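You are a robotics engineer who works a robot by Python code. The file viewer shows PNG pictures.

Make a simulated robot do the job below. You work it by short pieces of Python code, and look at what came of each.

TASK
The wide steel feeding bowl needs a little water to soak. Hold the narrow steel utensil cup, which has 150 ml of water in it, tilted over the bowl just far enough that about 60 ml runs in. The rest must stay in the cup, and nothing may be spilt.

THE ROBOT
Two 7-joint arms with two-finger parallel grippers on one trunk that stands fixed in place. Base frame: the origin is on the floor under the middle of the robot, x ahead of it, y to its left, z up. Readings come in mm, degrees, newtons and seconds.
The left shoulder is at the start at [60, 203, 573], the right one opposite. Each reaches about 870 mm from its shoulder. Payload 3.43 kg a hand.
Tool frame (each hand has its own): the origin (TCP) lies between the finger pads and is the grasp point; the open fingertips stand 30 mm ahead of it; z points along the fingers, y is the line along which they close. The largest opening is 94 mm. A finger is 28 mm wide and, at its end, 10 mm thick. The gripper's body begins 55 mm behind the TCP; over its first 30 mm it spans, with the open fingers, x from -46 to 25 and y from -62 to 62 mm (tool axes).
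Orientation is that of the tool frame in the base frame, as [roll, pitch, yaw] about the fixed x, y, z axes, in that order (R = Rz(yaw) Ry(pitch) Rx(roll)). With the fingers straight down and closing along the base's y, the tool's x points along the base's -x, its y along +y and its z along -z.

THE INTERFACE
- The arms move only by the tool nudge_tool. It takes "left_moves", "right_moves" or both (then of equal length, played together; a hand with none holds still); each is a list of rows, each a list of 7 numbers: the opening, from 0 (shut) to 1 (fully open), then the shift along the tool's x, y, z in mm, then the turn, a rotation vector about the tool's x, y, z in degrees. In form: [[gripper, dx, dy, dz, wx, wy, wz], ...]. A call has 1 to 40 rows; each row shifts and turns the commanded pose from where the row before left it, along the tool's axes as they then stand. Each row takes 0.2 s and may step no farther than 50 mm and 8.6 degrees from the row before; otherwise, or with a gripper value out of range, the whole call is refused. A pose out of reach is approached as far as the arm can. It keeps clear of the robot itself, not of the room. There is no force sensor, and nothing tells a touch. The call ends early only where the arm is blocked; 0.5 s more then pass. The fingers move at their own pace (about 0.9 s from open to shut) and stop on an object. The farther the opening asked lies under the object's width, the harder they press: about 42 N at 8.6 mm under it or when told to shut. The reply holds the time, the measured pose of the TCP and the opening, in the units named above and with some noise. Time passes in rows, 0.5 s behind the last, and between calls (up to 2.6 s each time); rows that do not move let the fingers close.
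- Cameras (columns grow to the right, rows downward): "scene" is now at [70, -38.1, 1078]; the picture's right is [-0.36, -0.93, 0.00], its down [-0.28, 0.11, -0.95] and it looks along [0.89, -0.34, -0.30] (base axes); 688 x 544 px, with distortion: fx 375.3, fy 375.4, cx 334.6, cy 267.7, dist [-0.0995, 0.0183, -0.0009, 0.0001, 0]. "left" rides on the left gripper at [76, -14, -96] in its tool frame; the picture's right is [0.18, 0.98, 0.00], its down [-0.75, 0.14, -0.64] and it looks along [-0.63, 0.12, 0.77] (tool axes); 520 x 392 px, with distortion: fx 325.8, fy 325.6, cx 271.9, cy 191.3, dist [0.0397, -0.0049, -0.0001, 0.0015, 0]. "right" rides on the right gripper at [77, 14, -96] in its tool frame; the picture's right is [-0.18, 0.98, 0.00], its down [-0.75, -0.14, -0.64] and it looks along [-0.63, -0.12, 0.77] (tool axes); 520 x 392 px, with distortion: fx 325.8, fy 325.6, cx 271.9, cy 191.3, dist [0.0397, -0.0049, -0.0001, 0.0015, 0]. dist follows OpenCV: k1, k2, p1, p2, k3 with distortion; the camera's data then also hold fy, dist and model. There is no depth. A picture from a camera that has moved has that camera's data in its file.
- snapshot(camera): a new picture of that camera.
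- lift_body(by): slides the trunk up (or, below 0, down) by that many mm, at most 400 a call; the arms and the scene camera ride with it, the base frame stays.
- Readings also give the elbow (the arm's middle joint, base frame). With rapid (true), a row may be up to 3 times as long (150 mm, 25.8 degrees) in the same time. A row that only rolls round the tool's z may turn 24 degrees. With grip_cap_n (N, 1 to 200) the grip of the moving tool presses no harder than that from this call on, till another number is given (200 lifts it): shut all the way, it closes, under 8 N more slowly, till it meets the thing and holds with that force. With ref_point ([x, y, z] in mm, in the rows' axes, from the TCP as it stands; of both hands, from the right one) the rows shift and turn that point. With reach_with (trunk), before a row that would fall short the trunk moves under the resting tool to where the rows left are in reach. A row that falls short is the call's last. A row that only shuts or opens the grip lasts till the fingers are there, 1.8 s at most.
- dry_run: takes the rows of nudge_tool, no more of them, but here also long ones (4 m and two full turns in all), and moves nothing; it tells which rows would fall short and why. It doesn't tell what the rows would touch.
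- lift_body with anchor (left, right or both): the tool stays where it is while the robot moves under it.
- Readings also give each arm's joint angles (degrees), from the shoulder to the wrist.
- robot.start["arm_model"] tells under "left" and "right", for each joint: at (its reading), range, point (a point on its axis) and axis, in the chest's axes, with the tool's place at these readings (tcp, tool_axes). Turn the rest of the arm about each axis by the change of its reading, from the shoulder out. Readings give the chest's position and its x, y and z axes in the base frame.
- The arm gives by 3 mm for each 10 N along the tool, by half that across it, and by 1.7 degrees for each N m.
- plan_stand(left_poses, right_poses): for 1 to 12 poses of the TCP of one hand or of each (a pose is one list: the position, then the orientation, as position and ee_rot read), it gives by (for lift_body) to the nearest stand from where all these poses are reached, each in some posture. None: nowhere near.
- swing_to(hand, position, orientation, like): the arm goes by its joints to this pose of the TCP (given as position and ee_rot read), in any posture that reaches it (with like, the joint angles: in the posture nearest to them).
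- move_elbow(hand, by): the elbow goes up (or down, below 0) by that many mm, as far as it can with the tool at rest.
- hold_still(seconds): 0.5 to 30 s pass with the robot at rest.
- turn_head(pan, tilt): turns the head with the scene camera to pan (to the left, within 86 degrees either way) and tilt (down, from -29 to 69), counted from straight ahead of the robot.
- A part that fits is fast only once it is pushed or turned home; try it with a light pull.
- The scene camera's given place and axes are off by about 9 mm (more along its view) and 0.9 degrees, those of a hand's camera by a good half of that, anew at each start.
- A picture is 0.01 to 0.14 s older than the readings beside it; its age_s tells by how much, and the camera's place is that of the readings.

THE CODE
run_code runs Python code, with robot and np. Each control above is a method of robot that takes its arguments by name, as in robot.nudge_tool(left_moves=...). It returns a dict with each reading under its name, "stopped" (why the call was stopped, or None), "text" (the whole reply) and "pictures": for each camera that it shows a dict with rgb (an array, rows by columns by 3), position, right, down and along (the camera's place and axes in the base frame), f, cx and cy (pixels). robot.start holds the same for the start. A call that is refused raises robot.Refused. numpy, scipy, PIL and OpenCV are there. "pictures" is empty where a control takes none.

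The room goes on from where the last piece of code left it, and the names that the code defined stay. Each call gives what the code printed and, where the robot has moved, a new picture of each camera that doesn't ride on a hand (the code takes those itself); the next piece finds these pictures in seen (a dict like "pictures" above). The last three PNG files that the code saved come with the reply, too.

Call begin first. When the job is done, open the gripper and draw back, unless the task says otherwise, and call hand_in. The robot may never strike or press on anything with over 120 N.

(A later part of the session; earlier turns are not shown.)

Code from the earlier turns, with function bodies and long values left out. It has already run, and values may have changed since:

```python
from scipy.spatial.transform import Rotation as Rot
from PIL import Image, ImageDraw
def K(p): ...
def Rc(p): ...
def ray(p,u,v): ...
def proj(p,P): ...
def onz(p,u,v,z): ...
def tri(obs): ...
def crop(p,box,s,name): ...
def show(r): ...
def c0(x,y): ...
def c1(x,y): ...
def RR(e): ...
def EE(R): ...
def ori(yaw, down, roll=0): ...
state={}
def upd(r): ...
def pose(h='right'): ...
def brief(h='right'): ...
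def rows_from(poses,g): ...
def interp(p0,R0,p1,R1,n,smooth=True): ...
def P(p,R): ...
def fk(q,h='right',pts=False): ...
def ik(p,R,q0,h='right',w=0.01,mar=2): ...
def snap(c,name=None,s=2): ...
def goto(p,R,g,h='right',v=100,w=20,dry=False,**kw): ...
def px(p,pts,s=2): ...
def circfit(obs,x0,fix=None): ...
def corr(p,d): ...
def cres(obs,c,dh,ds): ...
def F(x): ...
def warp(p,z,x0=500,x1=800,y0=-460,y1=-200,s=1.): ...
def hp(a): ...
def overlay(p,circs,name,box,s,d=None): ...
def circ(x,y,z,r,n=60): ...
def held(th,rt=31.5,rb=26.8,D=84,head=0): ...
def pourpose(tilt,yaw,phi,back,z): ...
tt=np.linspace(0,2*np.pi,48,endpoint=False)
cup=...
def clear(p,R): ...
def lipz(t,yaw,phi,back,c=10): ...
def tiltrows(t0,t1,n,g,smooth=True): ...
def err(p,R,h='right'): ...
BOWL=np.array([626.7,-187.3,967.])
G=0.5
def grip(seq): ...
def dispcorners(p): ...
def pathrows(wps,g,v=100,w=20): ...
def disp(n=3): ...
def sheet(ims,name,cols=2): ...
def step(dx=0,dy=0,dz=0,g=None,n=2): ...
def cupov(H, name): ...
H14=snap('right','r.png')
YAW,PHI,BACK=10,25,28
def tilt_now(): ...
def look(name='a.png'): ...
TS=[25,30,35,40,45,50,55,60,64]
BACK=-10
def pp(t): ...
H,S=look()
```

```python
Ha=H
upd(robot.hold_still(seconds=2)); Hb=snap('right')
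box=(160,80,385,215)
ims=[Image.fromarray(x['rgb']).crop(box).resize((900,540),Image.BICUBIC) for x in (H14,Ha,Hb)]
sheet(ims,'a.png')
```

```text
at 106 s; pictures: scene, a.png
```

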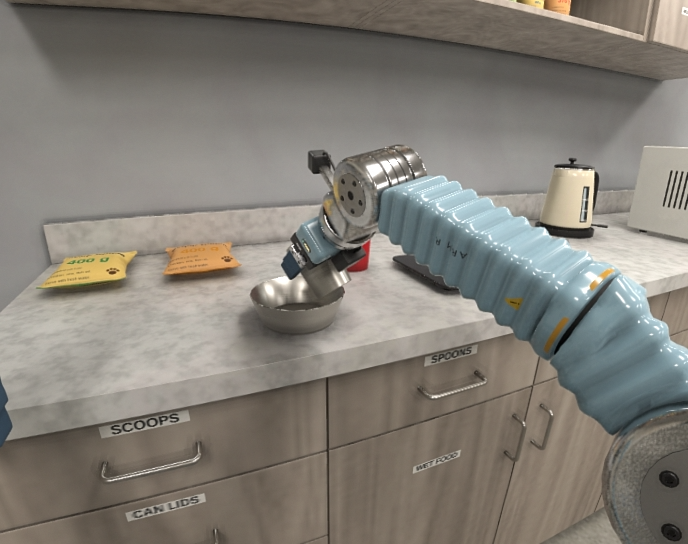

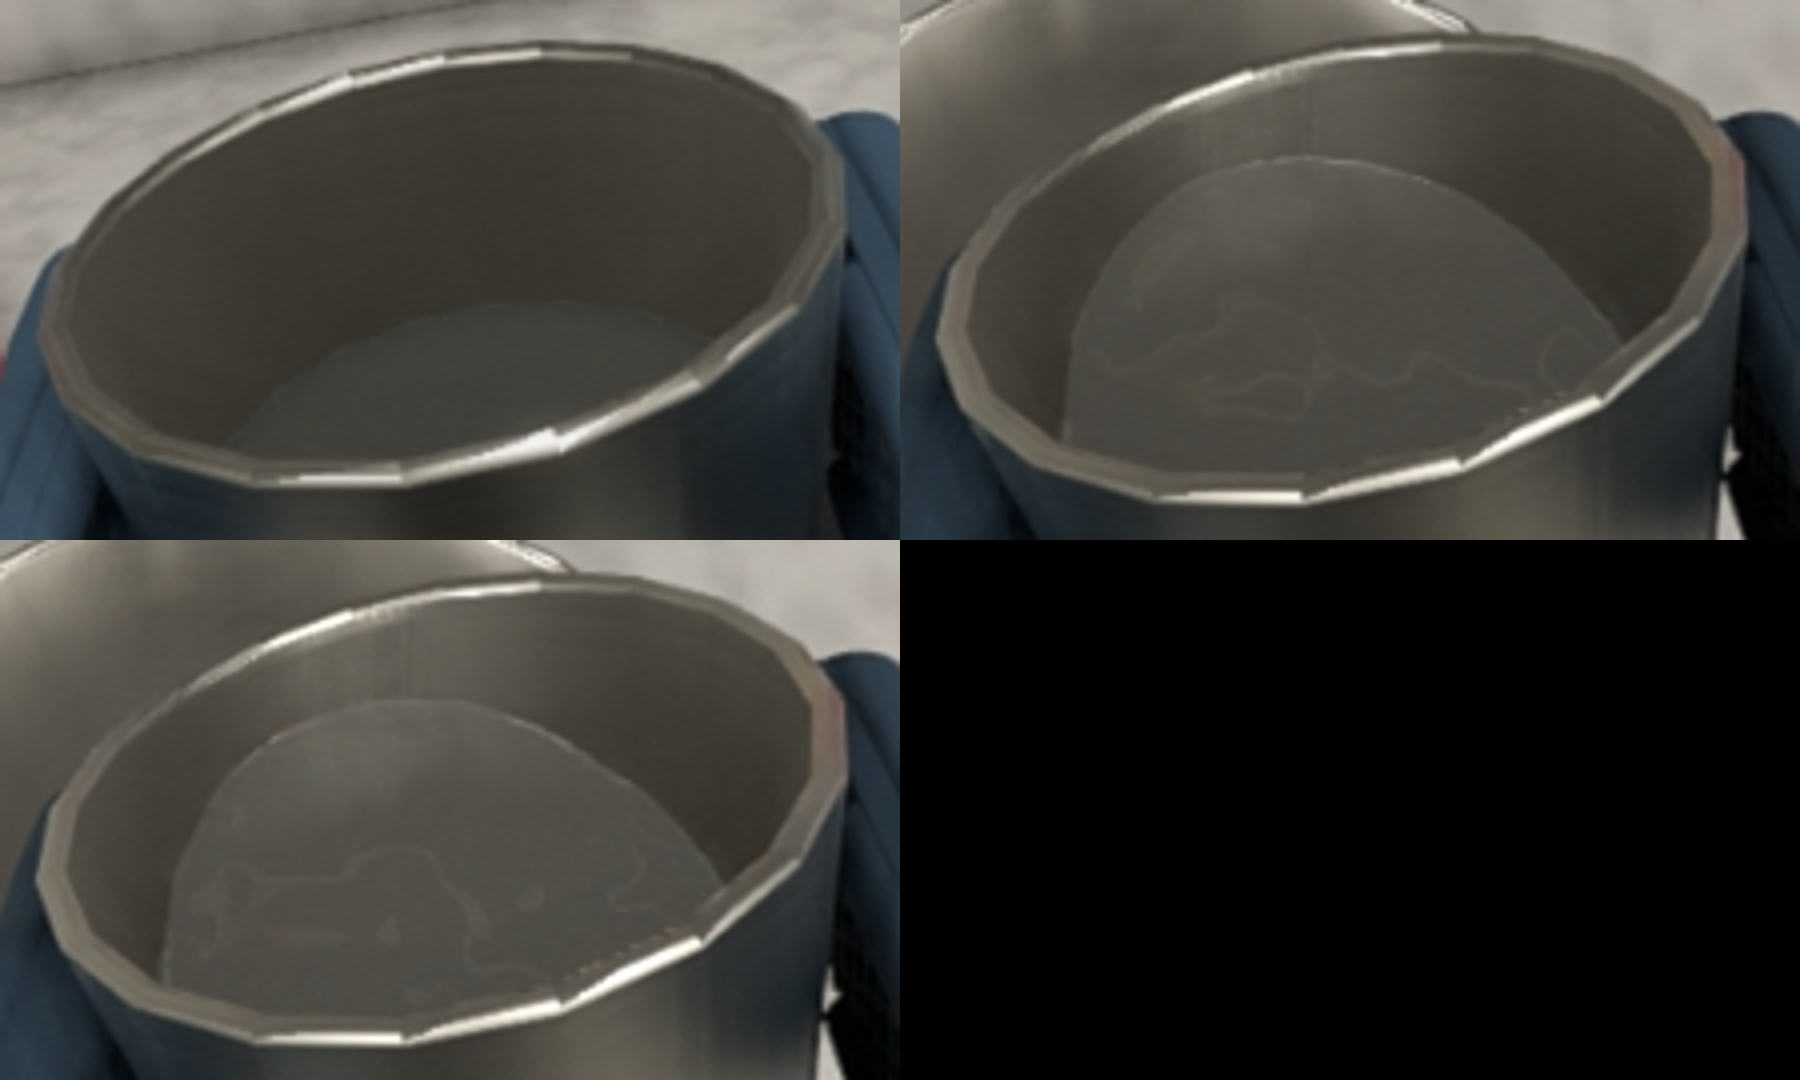

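```python
p,R=pose(); goto(p+[0,0,15],R,G,v=30)
p0_,R0_=pp(0); goto(p0_+[0,0,5],ori(YAW,2),G,w=15)
goto((540,-340.4,1040),ori(0,2),G,v=60)
goto((540,-340.4,990),ori(0,2),G,v=50)
H15=snap('right','r.png'); crop(snap('scene'),(340,220,520,360),6,'a.png')
```

```text
right t 106.8 p [ 597.2 -204.8 1048.7] yaw 4.4 down 33.9 yz 15.3 gap 69.2 q [-27.6, 10.3, -7.2, 64.8, 150.9, -55.8, -7.0] elb [147.9, -278.8, 1018.8] stopped None
right t 110.7 p [ 602.5 -203.3 1056.2] yaw 9.7 down 2.3 yz -0.1 gap 69.1 q [-25.5, -0.5, -9.7, 93.7, 106.7, -7.6, 54.0] elb [93.4, -312.4, 1014.8] stopped None
right t 115.1 p [ 541.1 -341.7 1038.4] yaw 0.1 down 1.7 yz -0.1 gap 69.1 q [-22.1, -13.9, -18.2, 103.2, 104.2, -5.1, 51.5] elb [18.5, -347.9, 1002.1] stopped None
right t 116.9 p [ 539.4 -339.1  988.9] yaw -0.1 down 2.0 yz -0.1 gap 69.1 q [-44.2, -18.4, -37.0, 111.9, 53.3, -11.8, 96.5] elb [15.9, -385.6, 983.9] stopped None
at 117 s; pictures: scene, r.png, a.png
```

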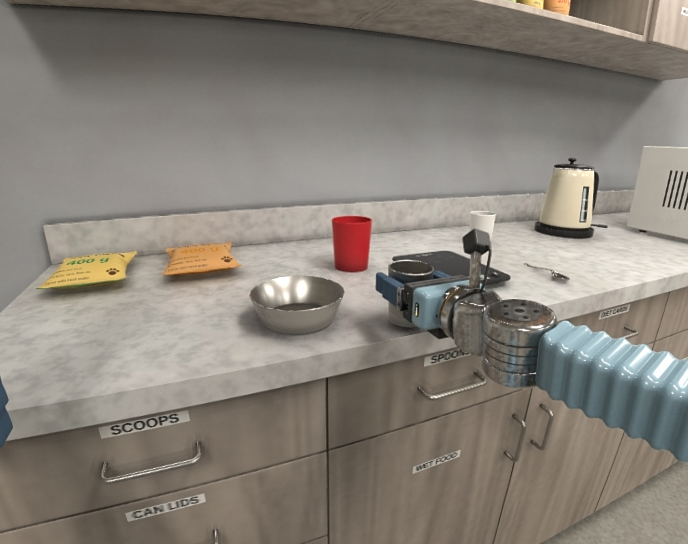

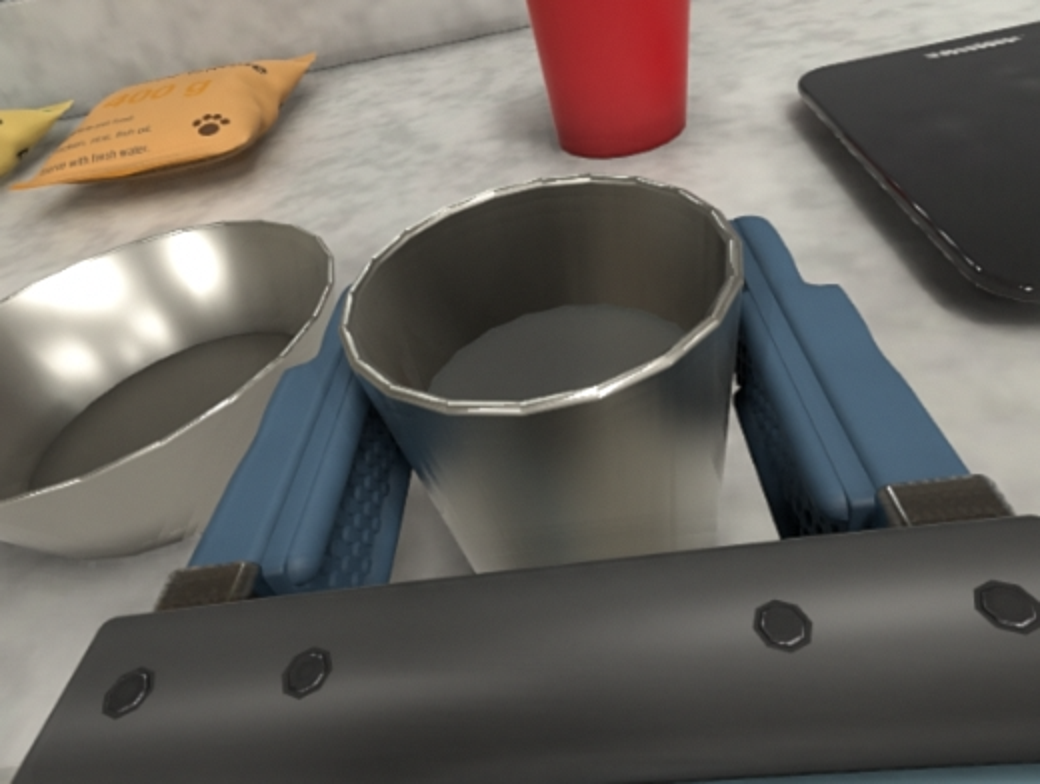

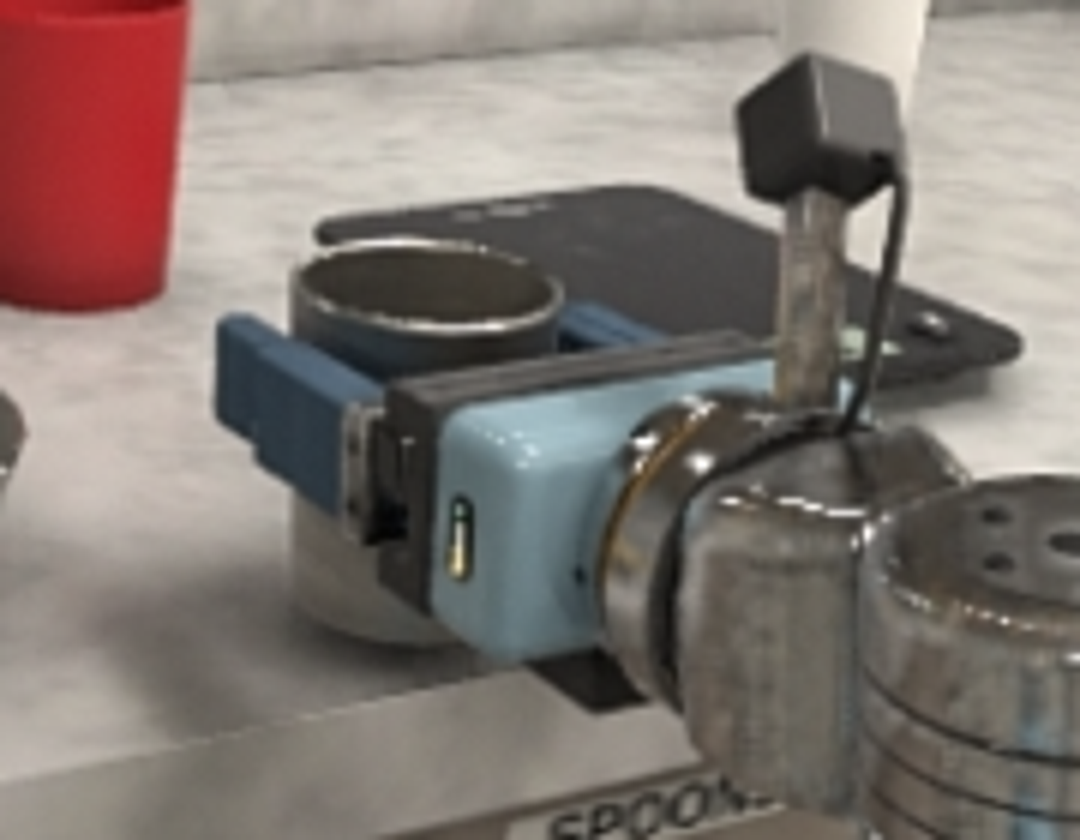

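```python
step(-4,1,4,n=3); step(-5,0,0,n=4)
grip([0.62,0.68,0.72,0.76,0.82,0.9,1,1])
H16=snap('right')
goto((543,-340.4,962),ori(0,10),1,v=30,w=10)
H17=snap('right')
overlay(H16,[circ(547,-340.4,1004.4,33.4)],'a.png',(0,0,520,392),2)
overlay(H17,[circ(547,-340.4,1004.4,33.4)],'b.png',(0,0,520,392),2)
```

```text
right t 118.0 p [ 542.9 -341.2  985.9] yaw 0.1 down 2.0 yz -0.1 gap 69.1 q [-46.9, -18.3, -39.7, 111.9, 50.9, -12.2, 98.3] elb [22.0, -389.2, 980.2] stopped None
right t 119.1 p [ 544.6 -340.3  981.3] yaw -0.1 down 1.8 yz -0.1 gap 69.1 q [-48.6, -18.7, -41.1, 112.5, 49.4, -13.0, 99.3] elb [23.0, -391.0, 982.1] stopped None
right t 121.5 p [ 544.4 -340.2  981.3] yaw -0.1 down 2.2 yz -0.3 gap 94.0 q [-47.8, -18.5, -40.5, 112.4, 50.2, -12.6, 98.9] elb [20.0, -390.5, 981.4] stopped None
right t 123.4 p [ 541.6 -339.7  962.6] yaw -0.1 down 9.8 yz 0.4 gap 94.0 q [-17.2, -13.5, -17.6, 110.8, 101.0, -4.2, 54.8] elb [19.5, -346.0, 1006.2] stopped None
at 123 s; pictures: scene, a.png, b.png
```

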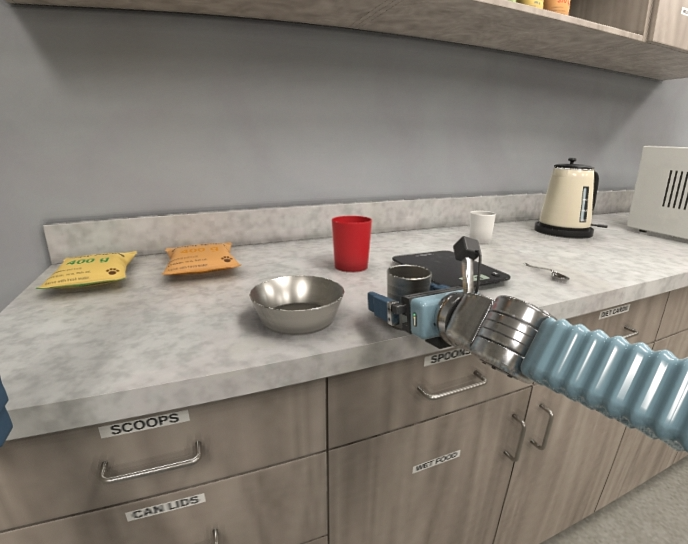

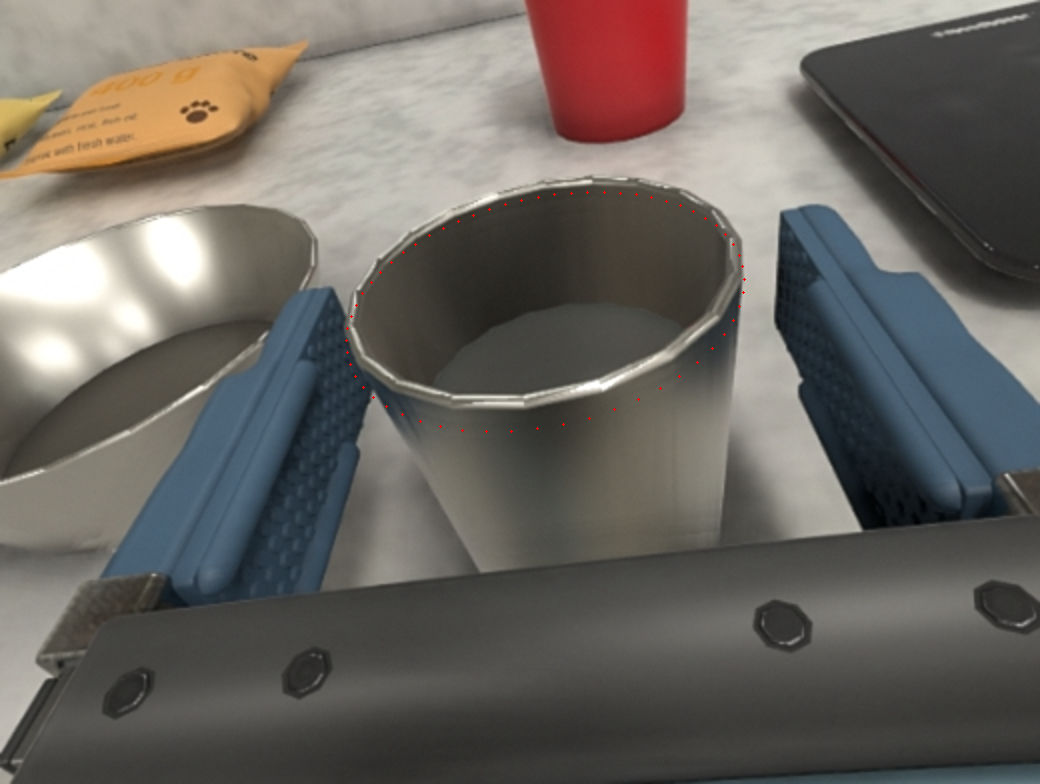

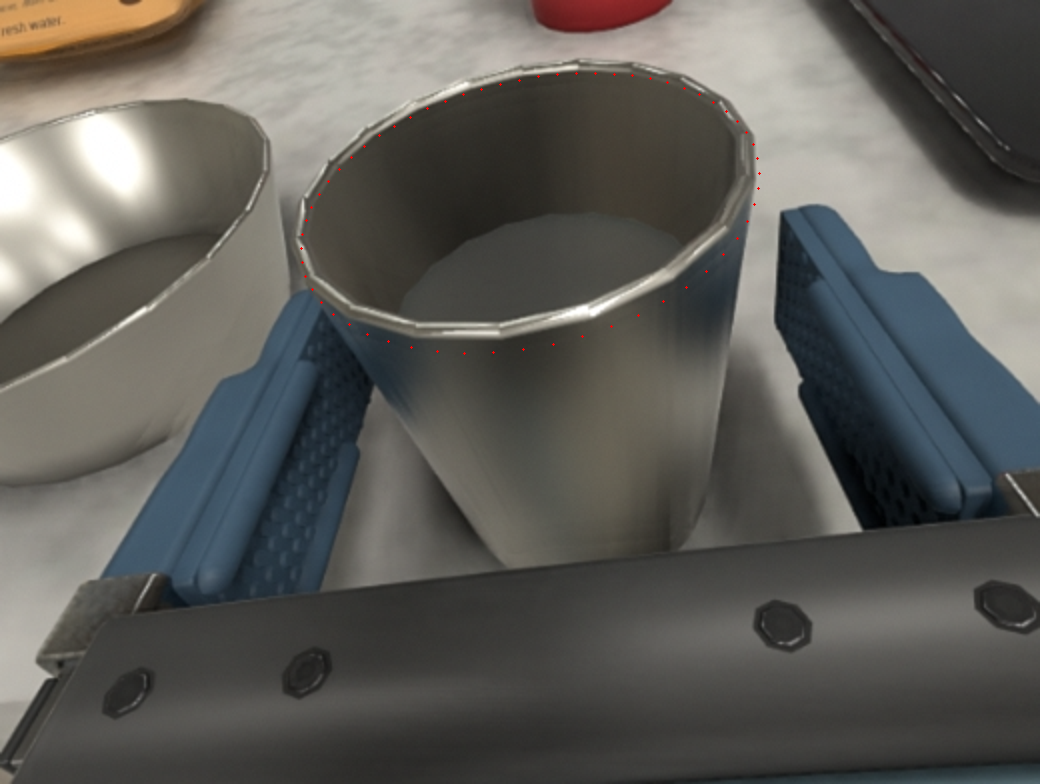

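```python
step(0.2,0.5,4,g=1)
G=0.3
grip([0.86,0.80,0.76,0.72,0.68,0.64,0.58,0.5,G,G])
ps=[];Rs=[]
for i in range(4):
    upd(robot.hold_still(seconds=.5)); ps.append(pose()[0]); Rs.append(state['right_ee_rot'])
GPp=np.mean(ps,0); GPR=Rot.from_euler('xyz',Rs,degrees=True).mean().as_matrix(); print(GPp,(Rot.from_matrix(GPR@ori(0,10).T).as_rotvec(degrees=True)))
H18=snap('right')
overlay(H18,[circ(550,-340.4,1004.4,33.4)],'b.png',(0,0,520,392),2)
BETA=10; GH=GPp[2]-920; CC=550-GPp[0]; CH=85; print(GH,CC)
RB=ori(0,0).T@ori(0,BETA)
cupV=np.array([[hh-GH,(28.5+4.9*hh/CH+1.5)*np.sin(a),CC+(28.5+4.9*hh/CH+1.5)*np.cos(a)] for hh in np.linspace(0,CH,30) for a in tt])
cup=cupV@RB
fin=np.array([[x,s*y,z] for x in(-14,0,14) for s in(-1,1) for y in (33,44,50) for z in np.linspace(-55,30,18) if not(y==50 and z>14)])
body=np.array([[x,y,z] for x in(-25,0,25) for y in np.linspace(-62,62,12) for z in(-55,-70,-85)]+[[-46,y,z] for y in np.linspace(-30,30,7) for z in (-55,-70,-85,-110)])
def pourpose(tilt,yaw,phi,back,z):
    hd=np.radians(yaw+phi); d=np.array([np.cos(hd),np.sin(hd),0]); ax=np.cross([0,0,1],d)
    V=Rot.from_rotvec(ax*np.radians(tilt)).as_matrix()@ori(yaw,0)
    lt=np.array([CH-GH,-33.4*np.sin(np.radians(phi)),CC+33.4*np.cos(np.radians(phi))])
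    lip=np.array([*(BOWL[:2]-back*d[:2]),z]); return lip-V@lt,V@RB
for phi in (25,35,45):
    print(phi,[float(lipz(t,10,phi,-10,11)) for t in TS])
    q=np.array(state['right_joint angles'])
    for t in (30,45,55,63):
        q,e=ik(*pourpose(t,10,phi,-10,1020),q)
    print(q.round(),e)
```

```text
right t 124.1 p [ 546.1 -341.6  961.5] yaw -0.2 down 9.8 yz 0.4 gap 94.0 q [-16.0, -12.6, -16.9, 110.4, 99.7, -3.5, 56.4] elb [23.0, -341.7, 1010.6] stopped None
right t 126.9 p [ 546.5 -341.9  961.4] yaw -0.3 down 10.0 yz 0.3 gap 67.5 q [-18.0, -12.7, -18.5, 110.2, 101.8, -4.2, 54.1] elb [24.0, -343.3, 1006.9] stopped None
[ 546.5 -341.9  961.4] [-0.34724136 -0.00515181 -0.26962071]
41.39999999999998 3.5
25 [1038.0, 1034.0, 1031.0, 1028.0, 1024.0, 1021.0, 1018.0, 1014.0, 1011.0]
[ -27.   39.  -10.   13.  147. -105.  -28.] 10.422761590216242
35 [1038.0, 1034.0, 1031.0, 1028.0, 1024.0, 1021.0, 1018.0, 1014.0, 1011.0]
[-28.  31.  -4.  30. 139. -94. -28.] 0.005706666706758144
45 [1037.0, 1034.0, 1031.0, 1028.0, 1024.0, 1021.0, 1018.0, 1014.0, 1011.0]
[-28.  22.  -4.  50. 134. -79. -26.] 0.0016435721164172771
at 129 s; pictures: scene, b.png
```

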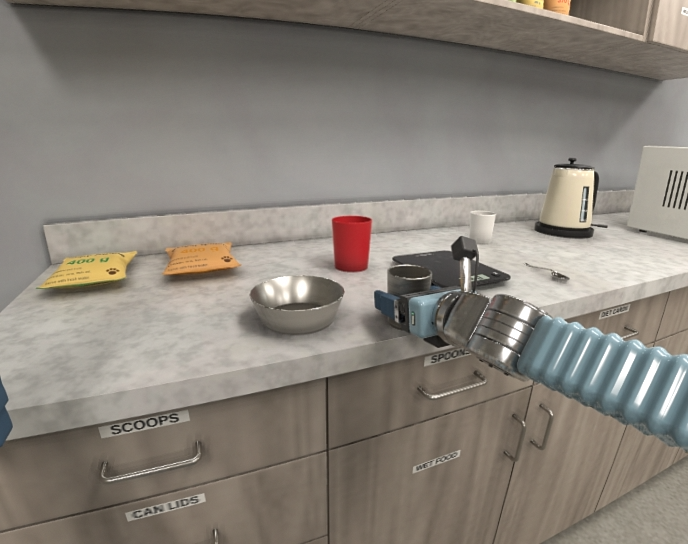

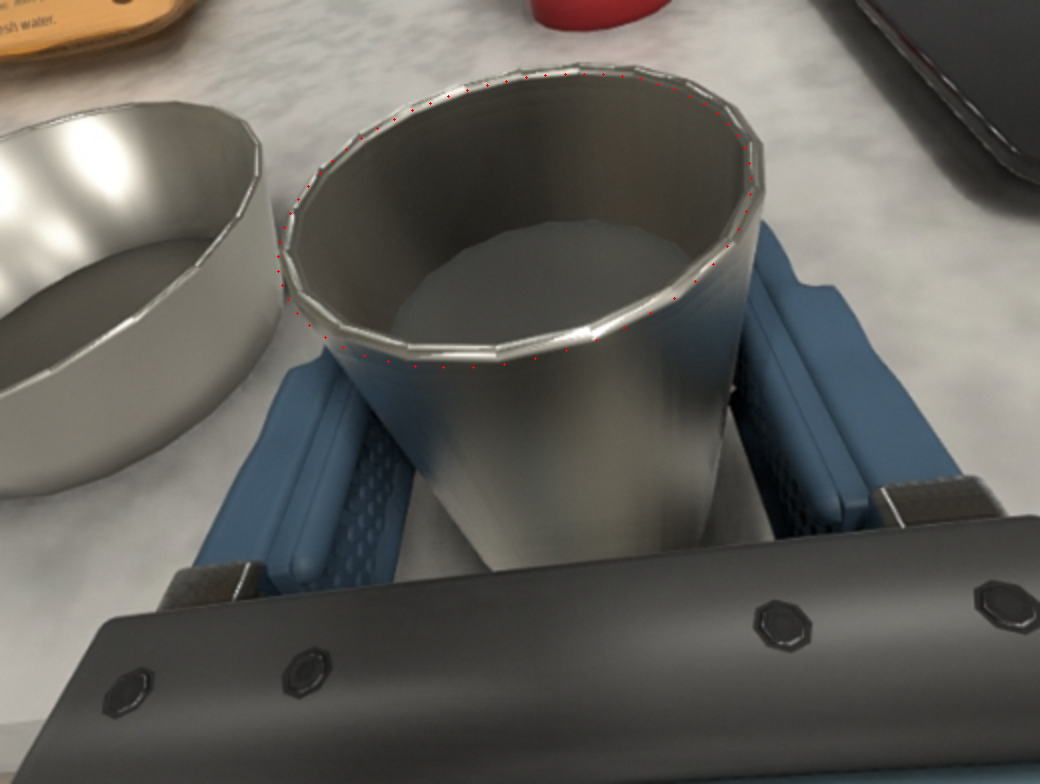

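```python
YAW,PHI,BACK=10,40,-10
def pp(t):
    z=np.interp(t,[0,20,25,30,35,40,45,50,55,60,64],[1075,1060,1054,1043,1035,1029,1025,1022,1019,1015,1012])
    return pourpose(t,YAW,PHI,BACK,z)
print([(t,float(clear(*pp(t))[0])) for t in range(0,65,4)], pp(0)[0])
goto((546,-341,1035),ori(0,10),G,v=50)
H19=snap('right')
print(robot.dry_run(right_moves=pathrows([pp(0)],G,v=120)+tiltrows(0,63,22,G))['text'])
goto(*pp(0),G,v=60)
print(robot.dry_run(right_moves=tiltrows(0,63,30,G))['text'])
upd(robot.nudge_tool(right_moves=tiltrows(0,36,32,G))); brief()
def tilt_now(): return np.degrees(np.arccos((pose()[1]@GPR.T)[2,2]))
print(err(*pp(36)),tilt_now())
H,S=look()
def cmp(Hs,name='c.png'):
    sheet([Image.fromarray(x['rgb']).crop((130,20,390,195)).resize((780,525),Image.BICUBIC) for x in Hs],name)
cmp([H19,H]); overlay(H,[circ(*BOWL,73.6,90)],'b.png',(0,0,520,392),2)
```

```text
[(0, 30.5), (4, 28.4), (8, 28.1), (12, 28.6), (16, 28.6), (20, 28.4), (24, 26.4), (28, 21.7), (32, 17.2), (36, 14.3), (40, 12.4), (44, 11.9), (48, 11.9), (52, 12.0), (56, 12.0), (60, 11.7), (64, 12.1)] [ 608.2119428  -205.83320859 1031.4       ]
right t 131.8 p [ 545.2 -340.3 1033.6] yaw 0.4 down 9.8 yz -0.1 gap 67.5 q [-44.5, -14.6, -33.7, 97.3, 127.2, -19.8, 24.9] elb [31.9, -370.8, 991.6] stopped None
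every row is in reach
right t 136.1 p [ 610.2 -206.2 1032.7] yaw 9.8 down 10.2 yz -0.0 gap 67.5 q [-48.8, 1.4, -34.5, 90.7, 144.2, -13.9, 17.4] elb [100.9, -304.6, 1019.9] stopped None
every row is in reach
right t 142.5 p [ 596.1 -218.4 1020.6] yaw -1.2 down 35.7 yz 22.0 gap 67.5 q [-46.4, 9.9, -31.1, 70.9, 151.6, -52.6, -11.3] elb [134.7, -266.7, 1021.3] stopped None
(array([-0.1,  1.8,  0.9]), array([ 0.22, -0.03, -0.12])) 35.596395356832794
at 143 s; pictures: scene, a.png, c.png, b.png
```

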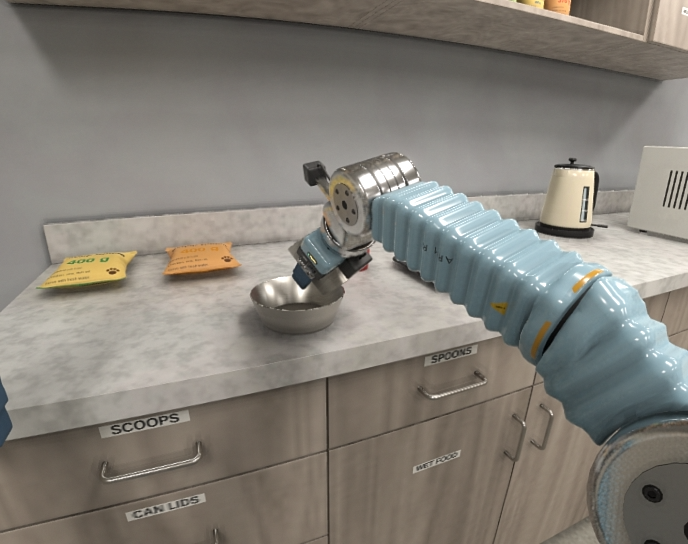

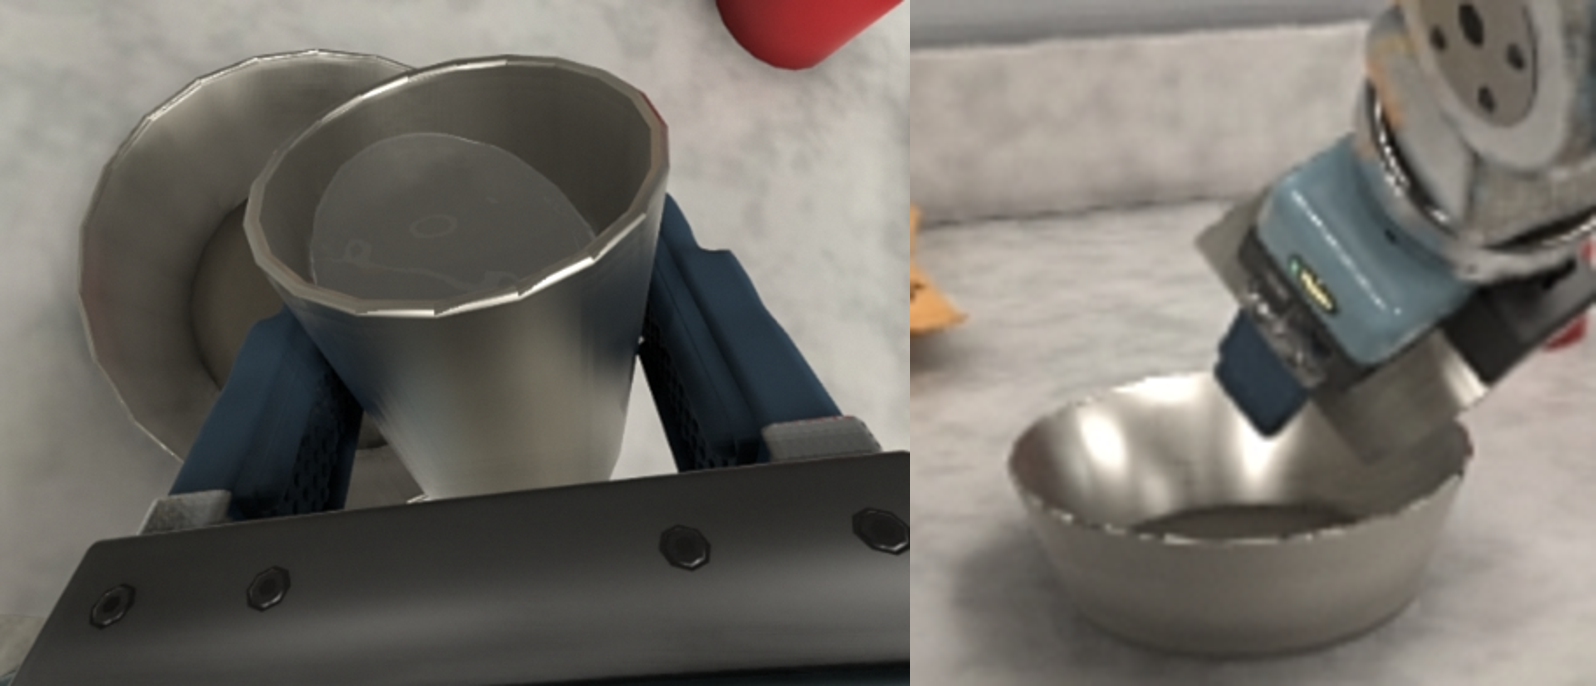

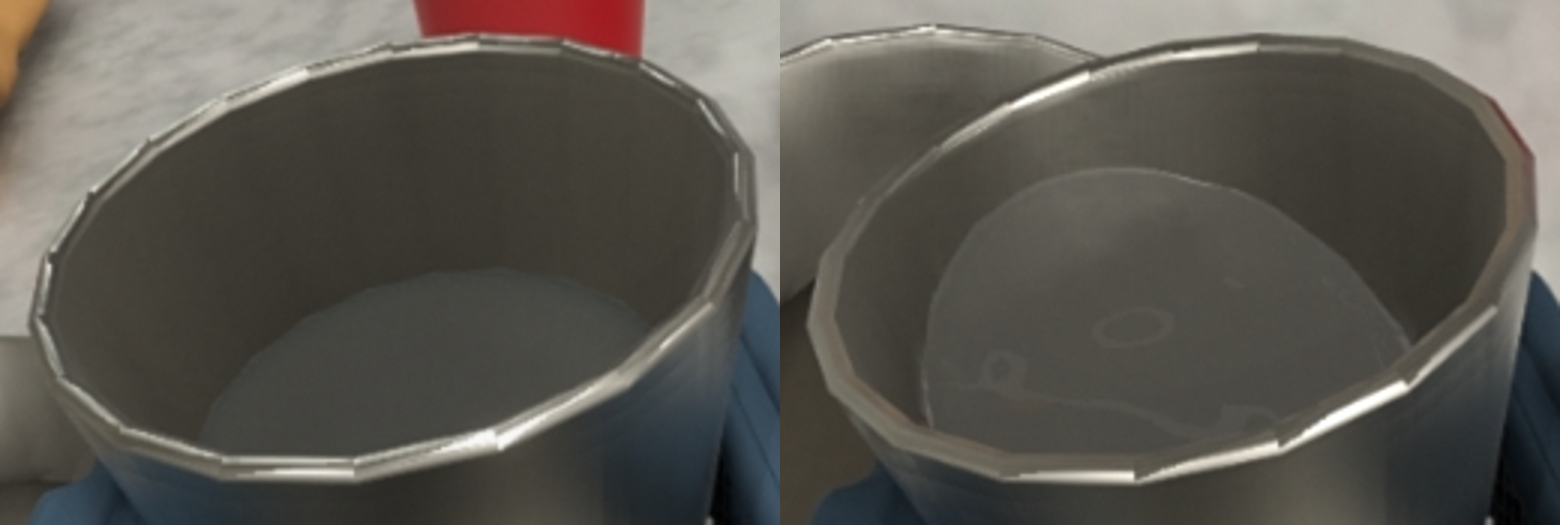

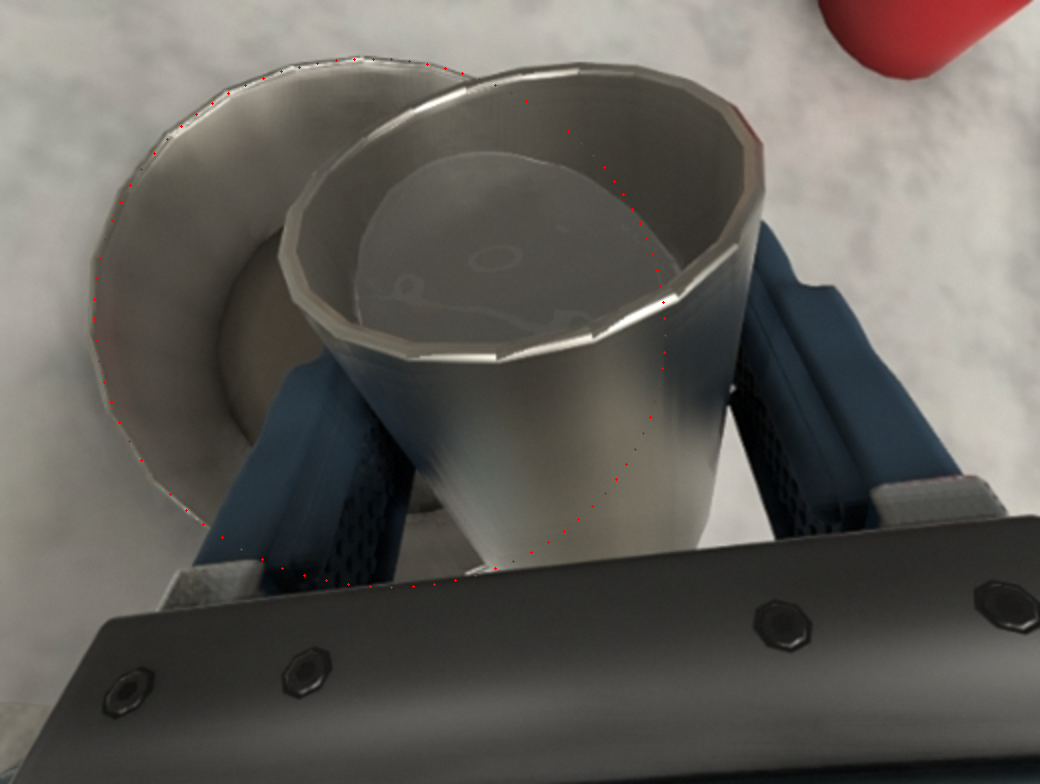

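```python
upd(robot.nudge_tool(right_moves=tiltrows(36,42,10,G))); print(err(*pp(42)),tilt_now())
Ha,_=look('a.png')
upd(robot.nudge_tool(right_moves=tiltrows(42,46,8,G))); print(err(*pp(46)),tilt_now())
Hb,_=look('b.png')
```

```text
(array([-0.7,  1. ,  1.6]), array([0.2 , 0.19, 0.01])) 41.7483254849805
(array([ 0.3, -0.8,  1.8]), array([ 0.17, -0.33, -0.14])) 45.44262781776168
at 148 s; pictures: scene, a.png, b.png
```

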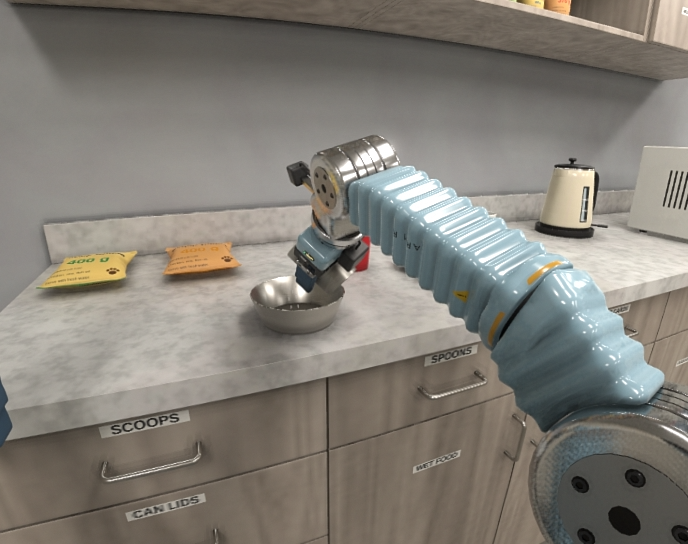

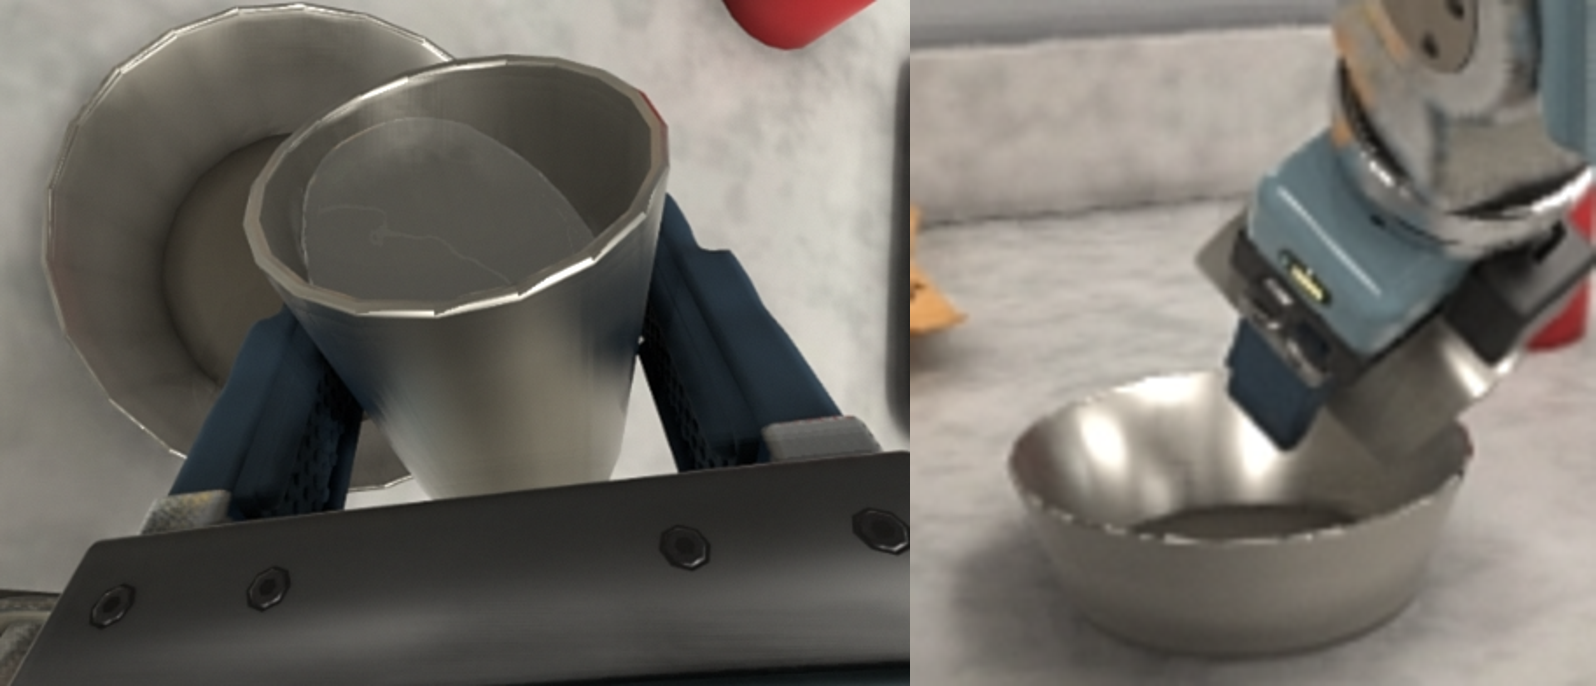

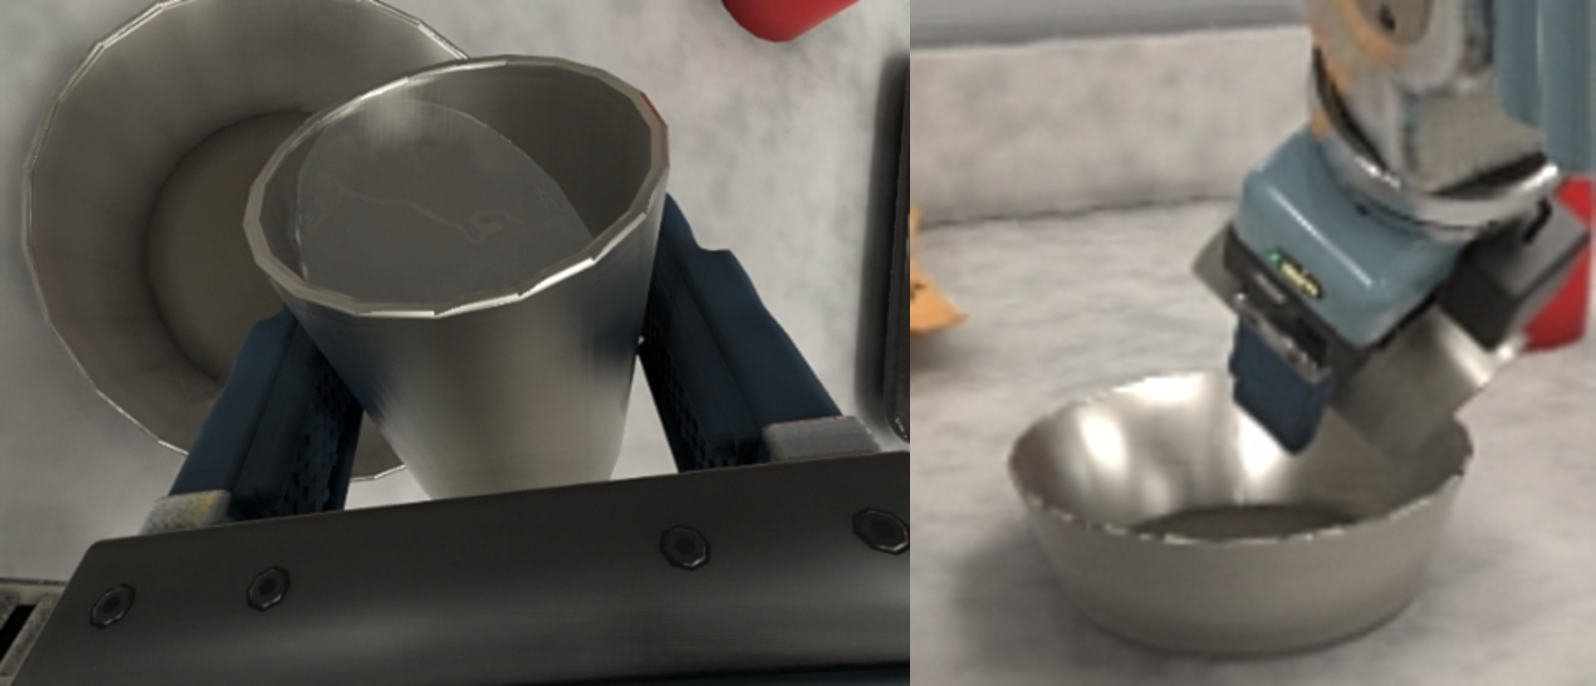

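```python
from scipy.optimize import brentq
for rt,rb in ((31.5,26.8),(32.5,28.5),(33.4,29.5),(31.5,28.5)):
    D=brentq(lambda D:held(46,rt,rb,D)-150,60,120); print(rt,rb,round(D,1),[round(held(t,rt,rb,D)) for t in (52,56,58,60,62,64)],round(brentq(lambda t:held(t,rt,rb,D)-90,40,80),1))
upd(robot.nudge_tool(right_moves=tiltrows(46,52,12,G))); print(err(*pp(52)),tilt_now())
Ha,_=look('a.png')
upd(robot.hold_still(seconds=2))
Hb,_=look('b.png')
```

```text
31.5 26.8 91.2 [130, 114, 105, 95, 85, 76] 61.0
32.5 28.5 86.8 [127, 109, 100, 90, 81, 71] 60.0
33.4 29.5 84.5 [126, 106, 97, 87, 78, 69] 59.4
31.5 28.5 87.1 [129, 111, 102, 92, 83, 74] 60.5
(array([-0. ,  0.8,  1.7]), array([0.22, 0.2 , 0.08])) 51.74459934119581
at 155 s; pictures: scene, a.png, b.png
```

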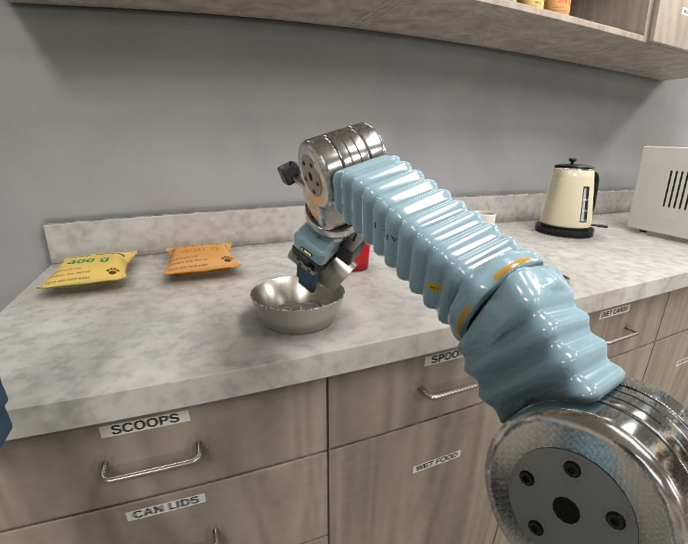

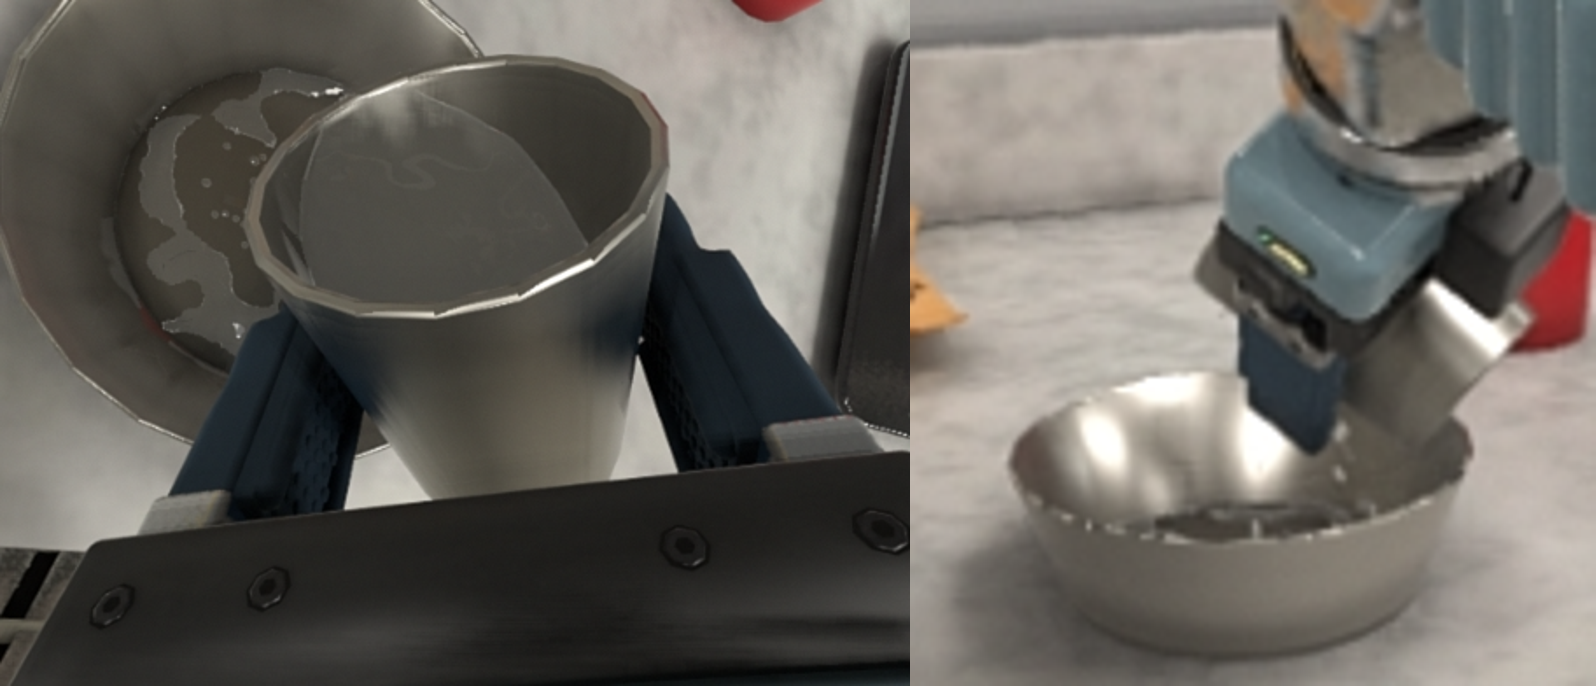

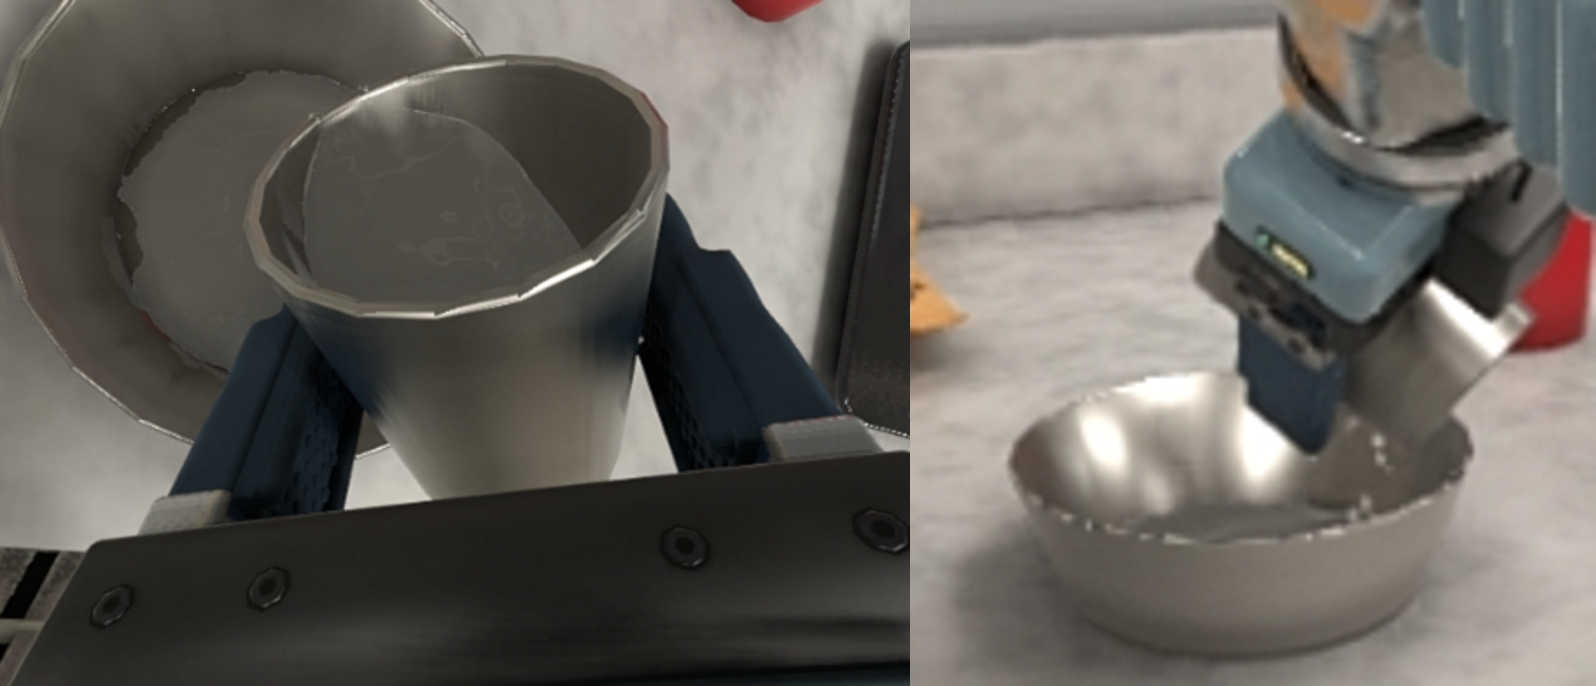

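```python
pa,Ra=pp(52); BACK=-24
print([(t,float(clear(*pp(t))[0])) for t in range(0,65,4)])
rows=rows_from(interp(pa,Ra,*pp(52),10),G)
print(robot.dry_run(right_moves=rows+tiltrows(52,62,10,G))['text'])
upd(robot.nudge_tool(right_moves=rows)); brief(); print(err(*pp(52)),tilt_now())
H,S=look('a.png')
crop(S,(240,255,400,365),9,'b.png')
```

```text
[(0, 28.7), (4, 31.0), (8, 33.7), (12, 34.0), (16, 34.0), (20, 34.0), (24, 32.3), (28, 28.0), (32, 24.1), (36, 21.6), (40, 20.1), (44, 19.9), (48, 20.2), (52, 20.7), (56, 21.0), (60, 21.1), (64, 21.4)]
every row is in reach
right t 159.6 p [ 603.8 -209.7 1024.5] yaw -12.4 down 44.8 yz 30.2 gap 67.5 q [-40.5, 20.6, -25.9, 53.3, 150.8, -71.2, -21.7] elb [186.9, -227.0, 1012.7] stopped None
(array([-0.2,  1.1,  2.1]), array([0.22, 0.2 , 0.08])) 51.74459934119581
at 160 s; pictures: scene, a.png, b.png
```

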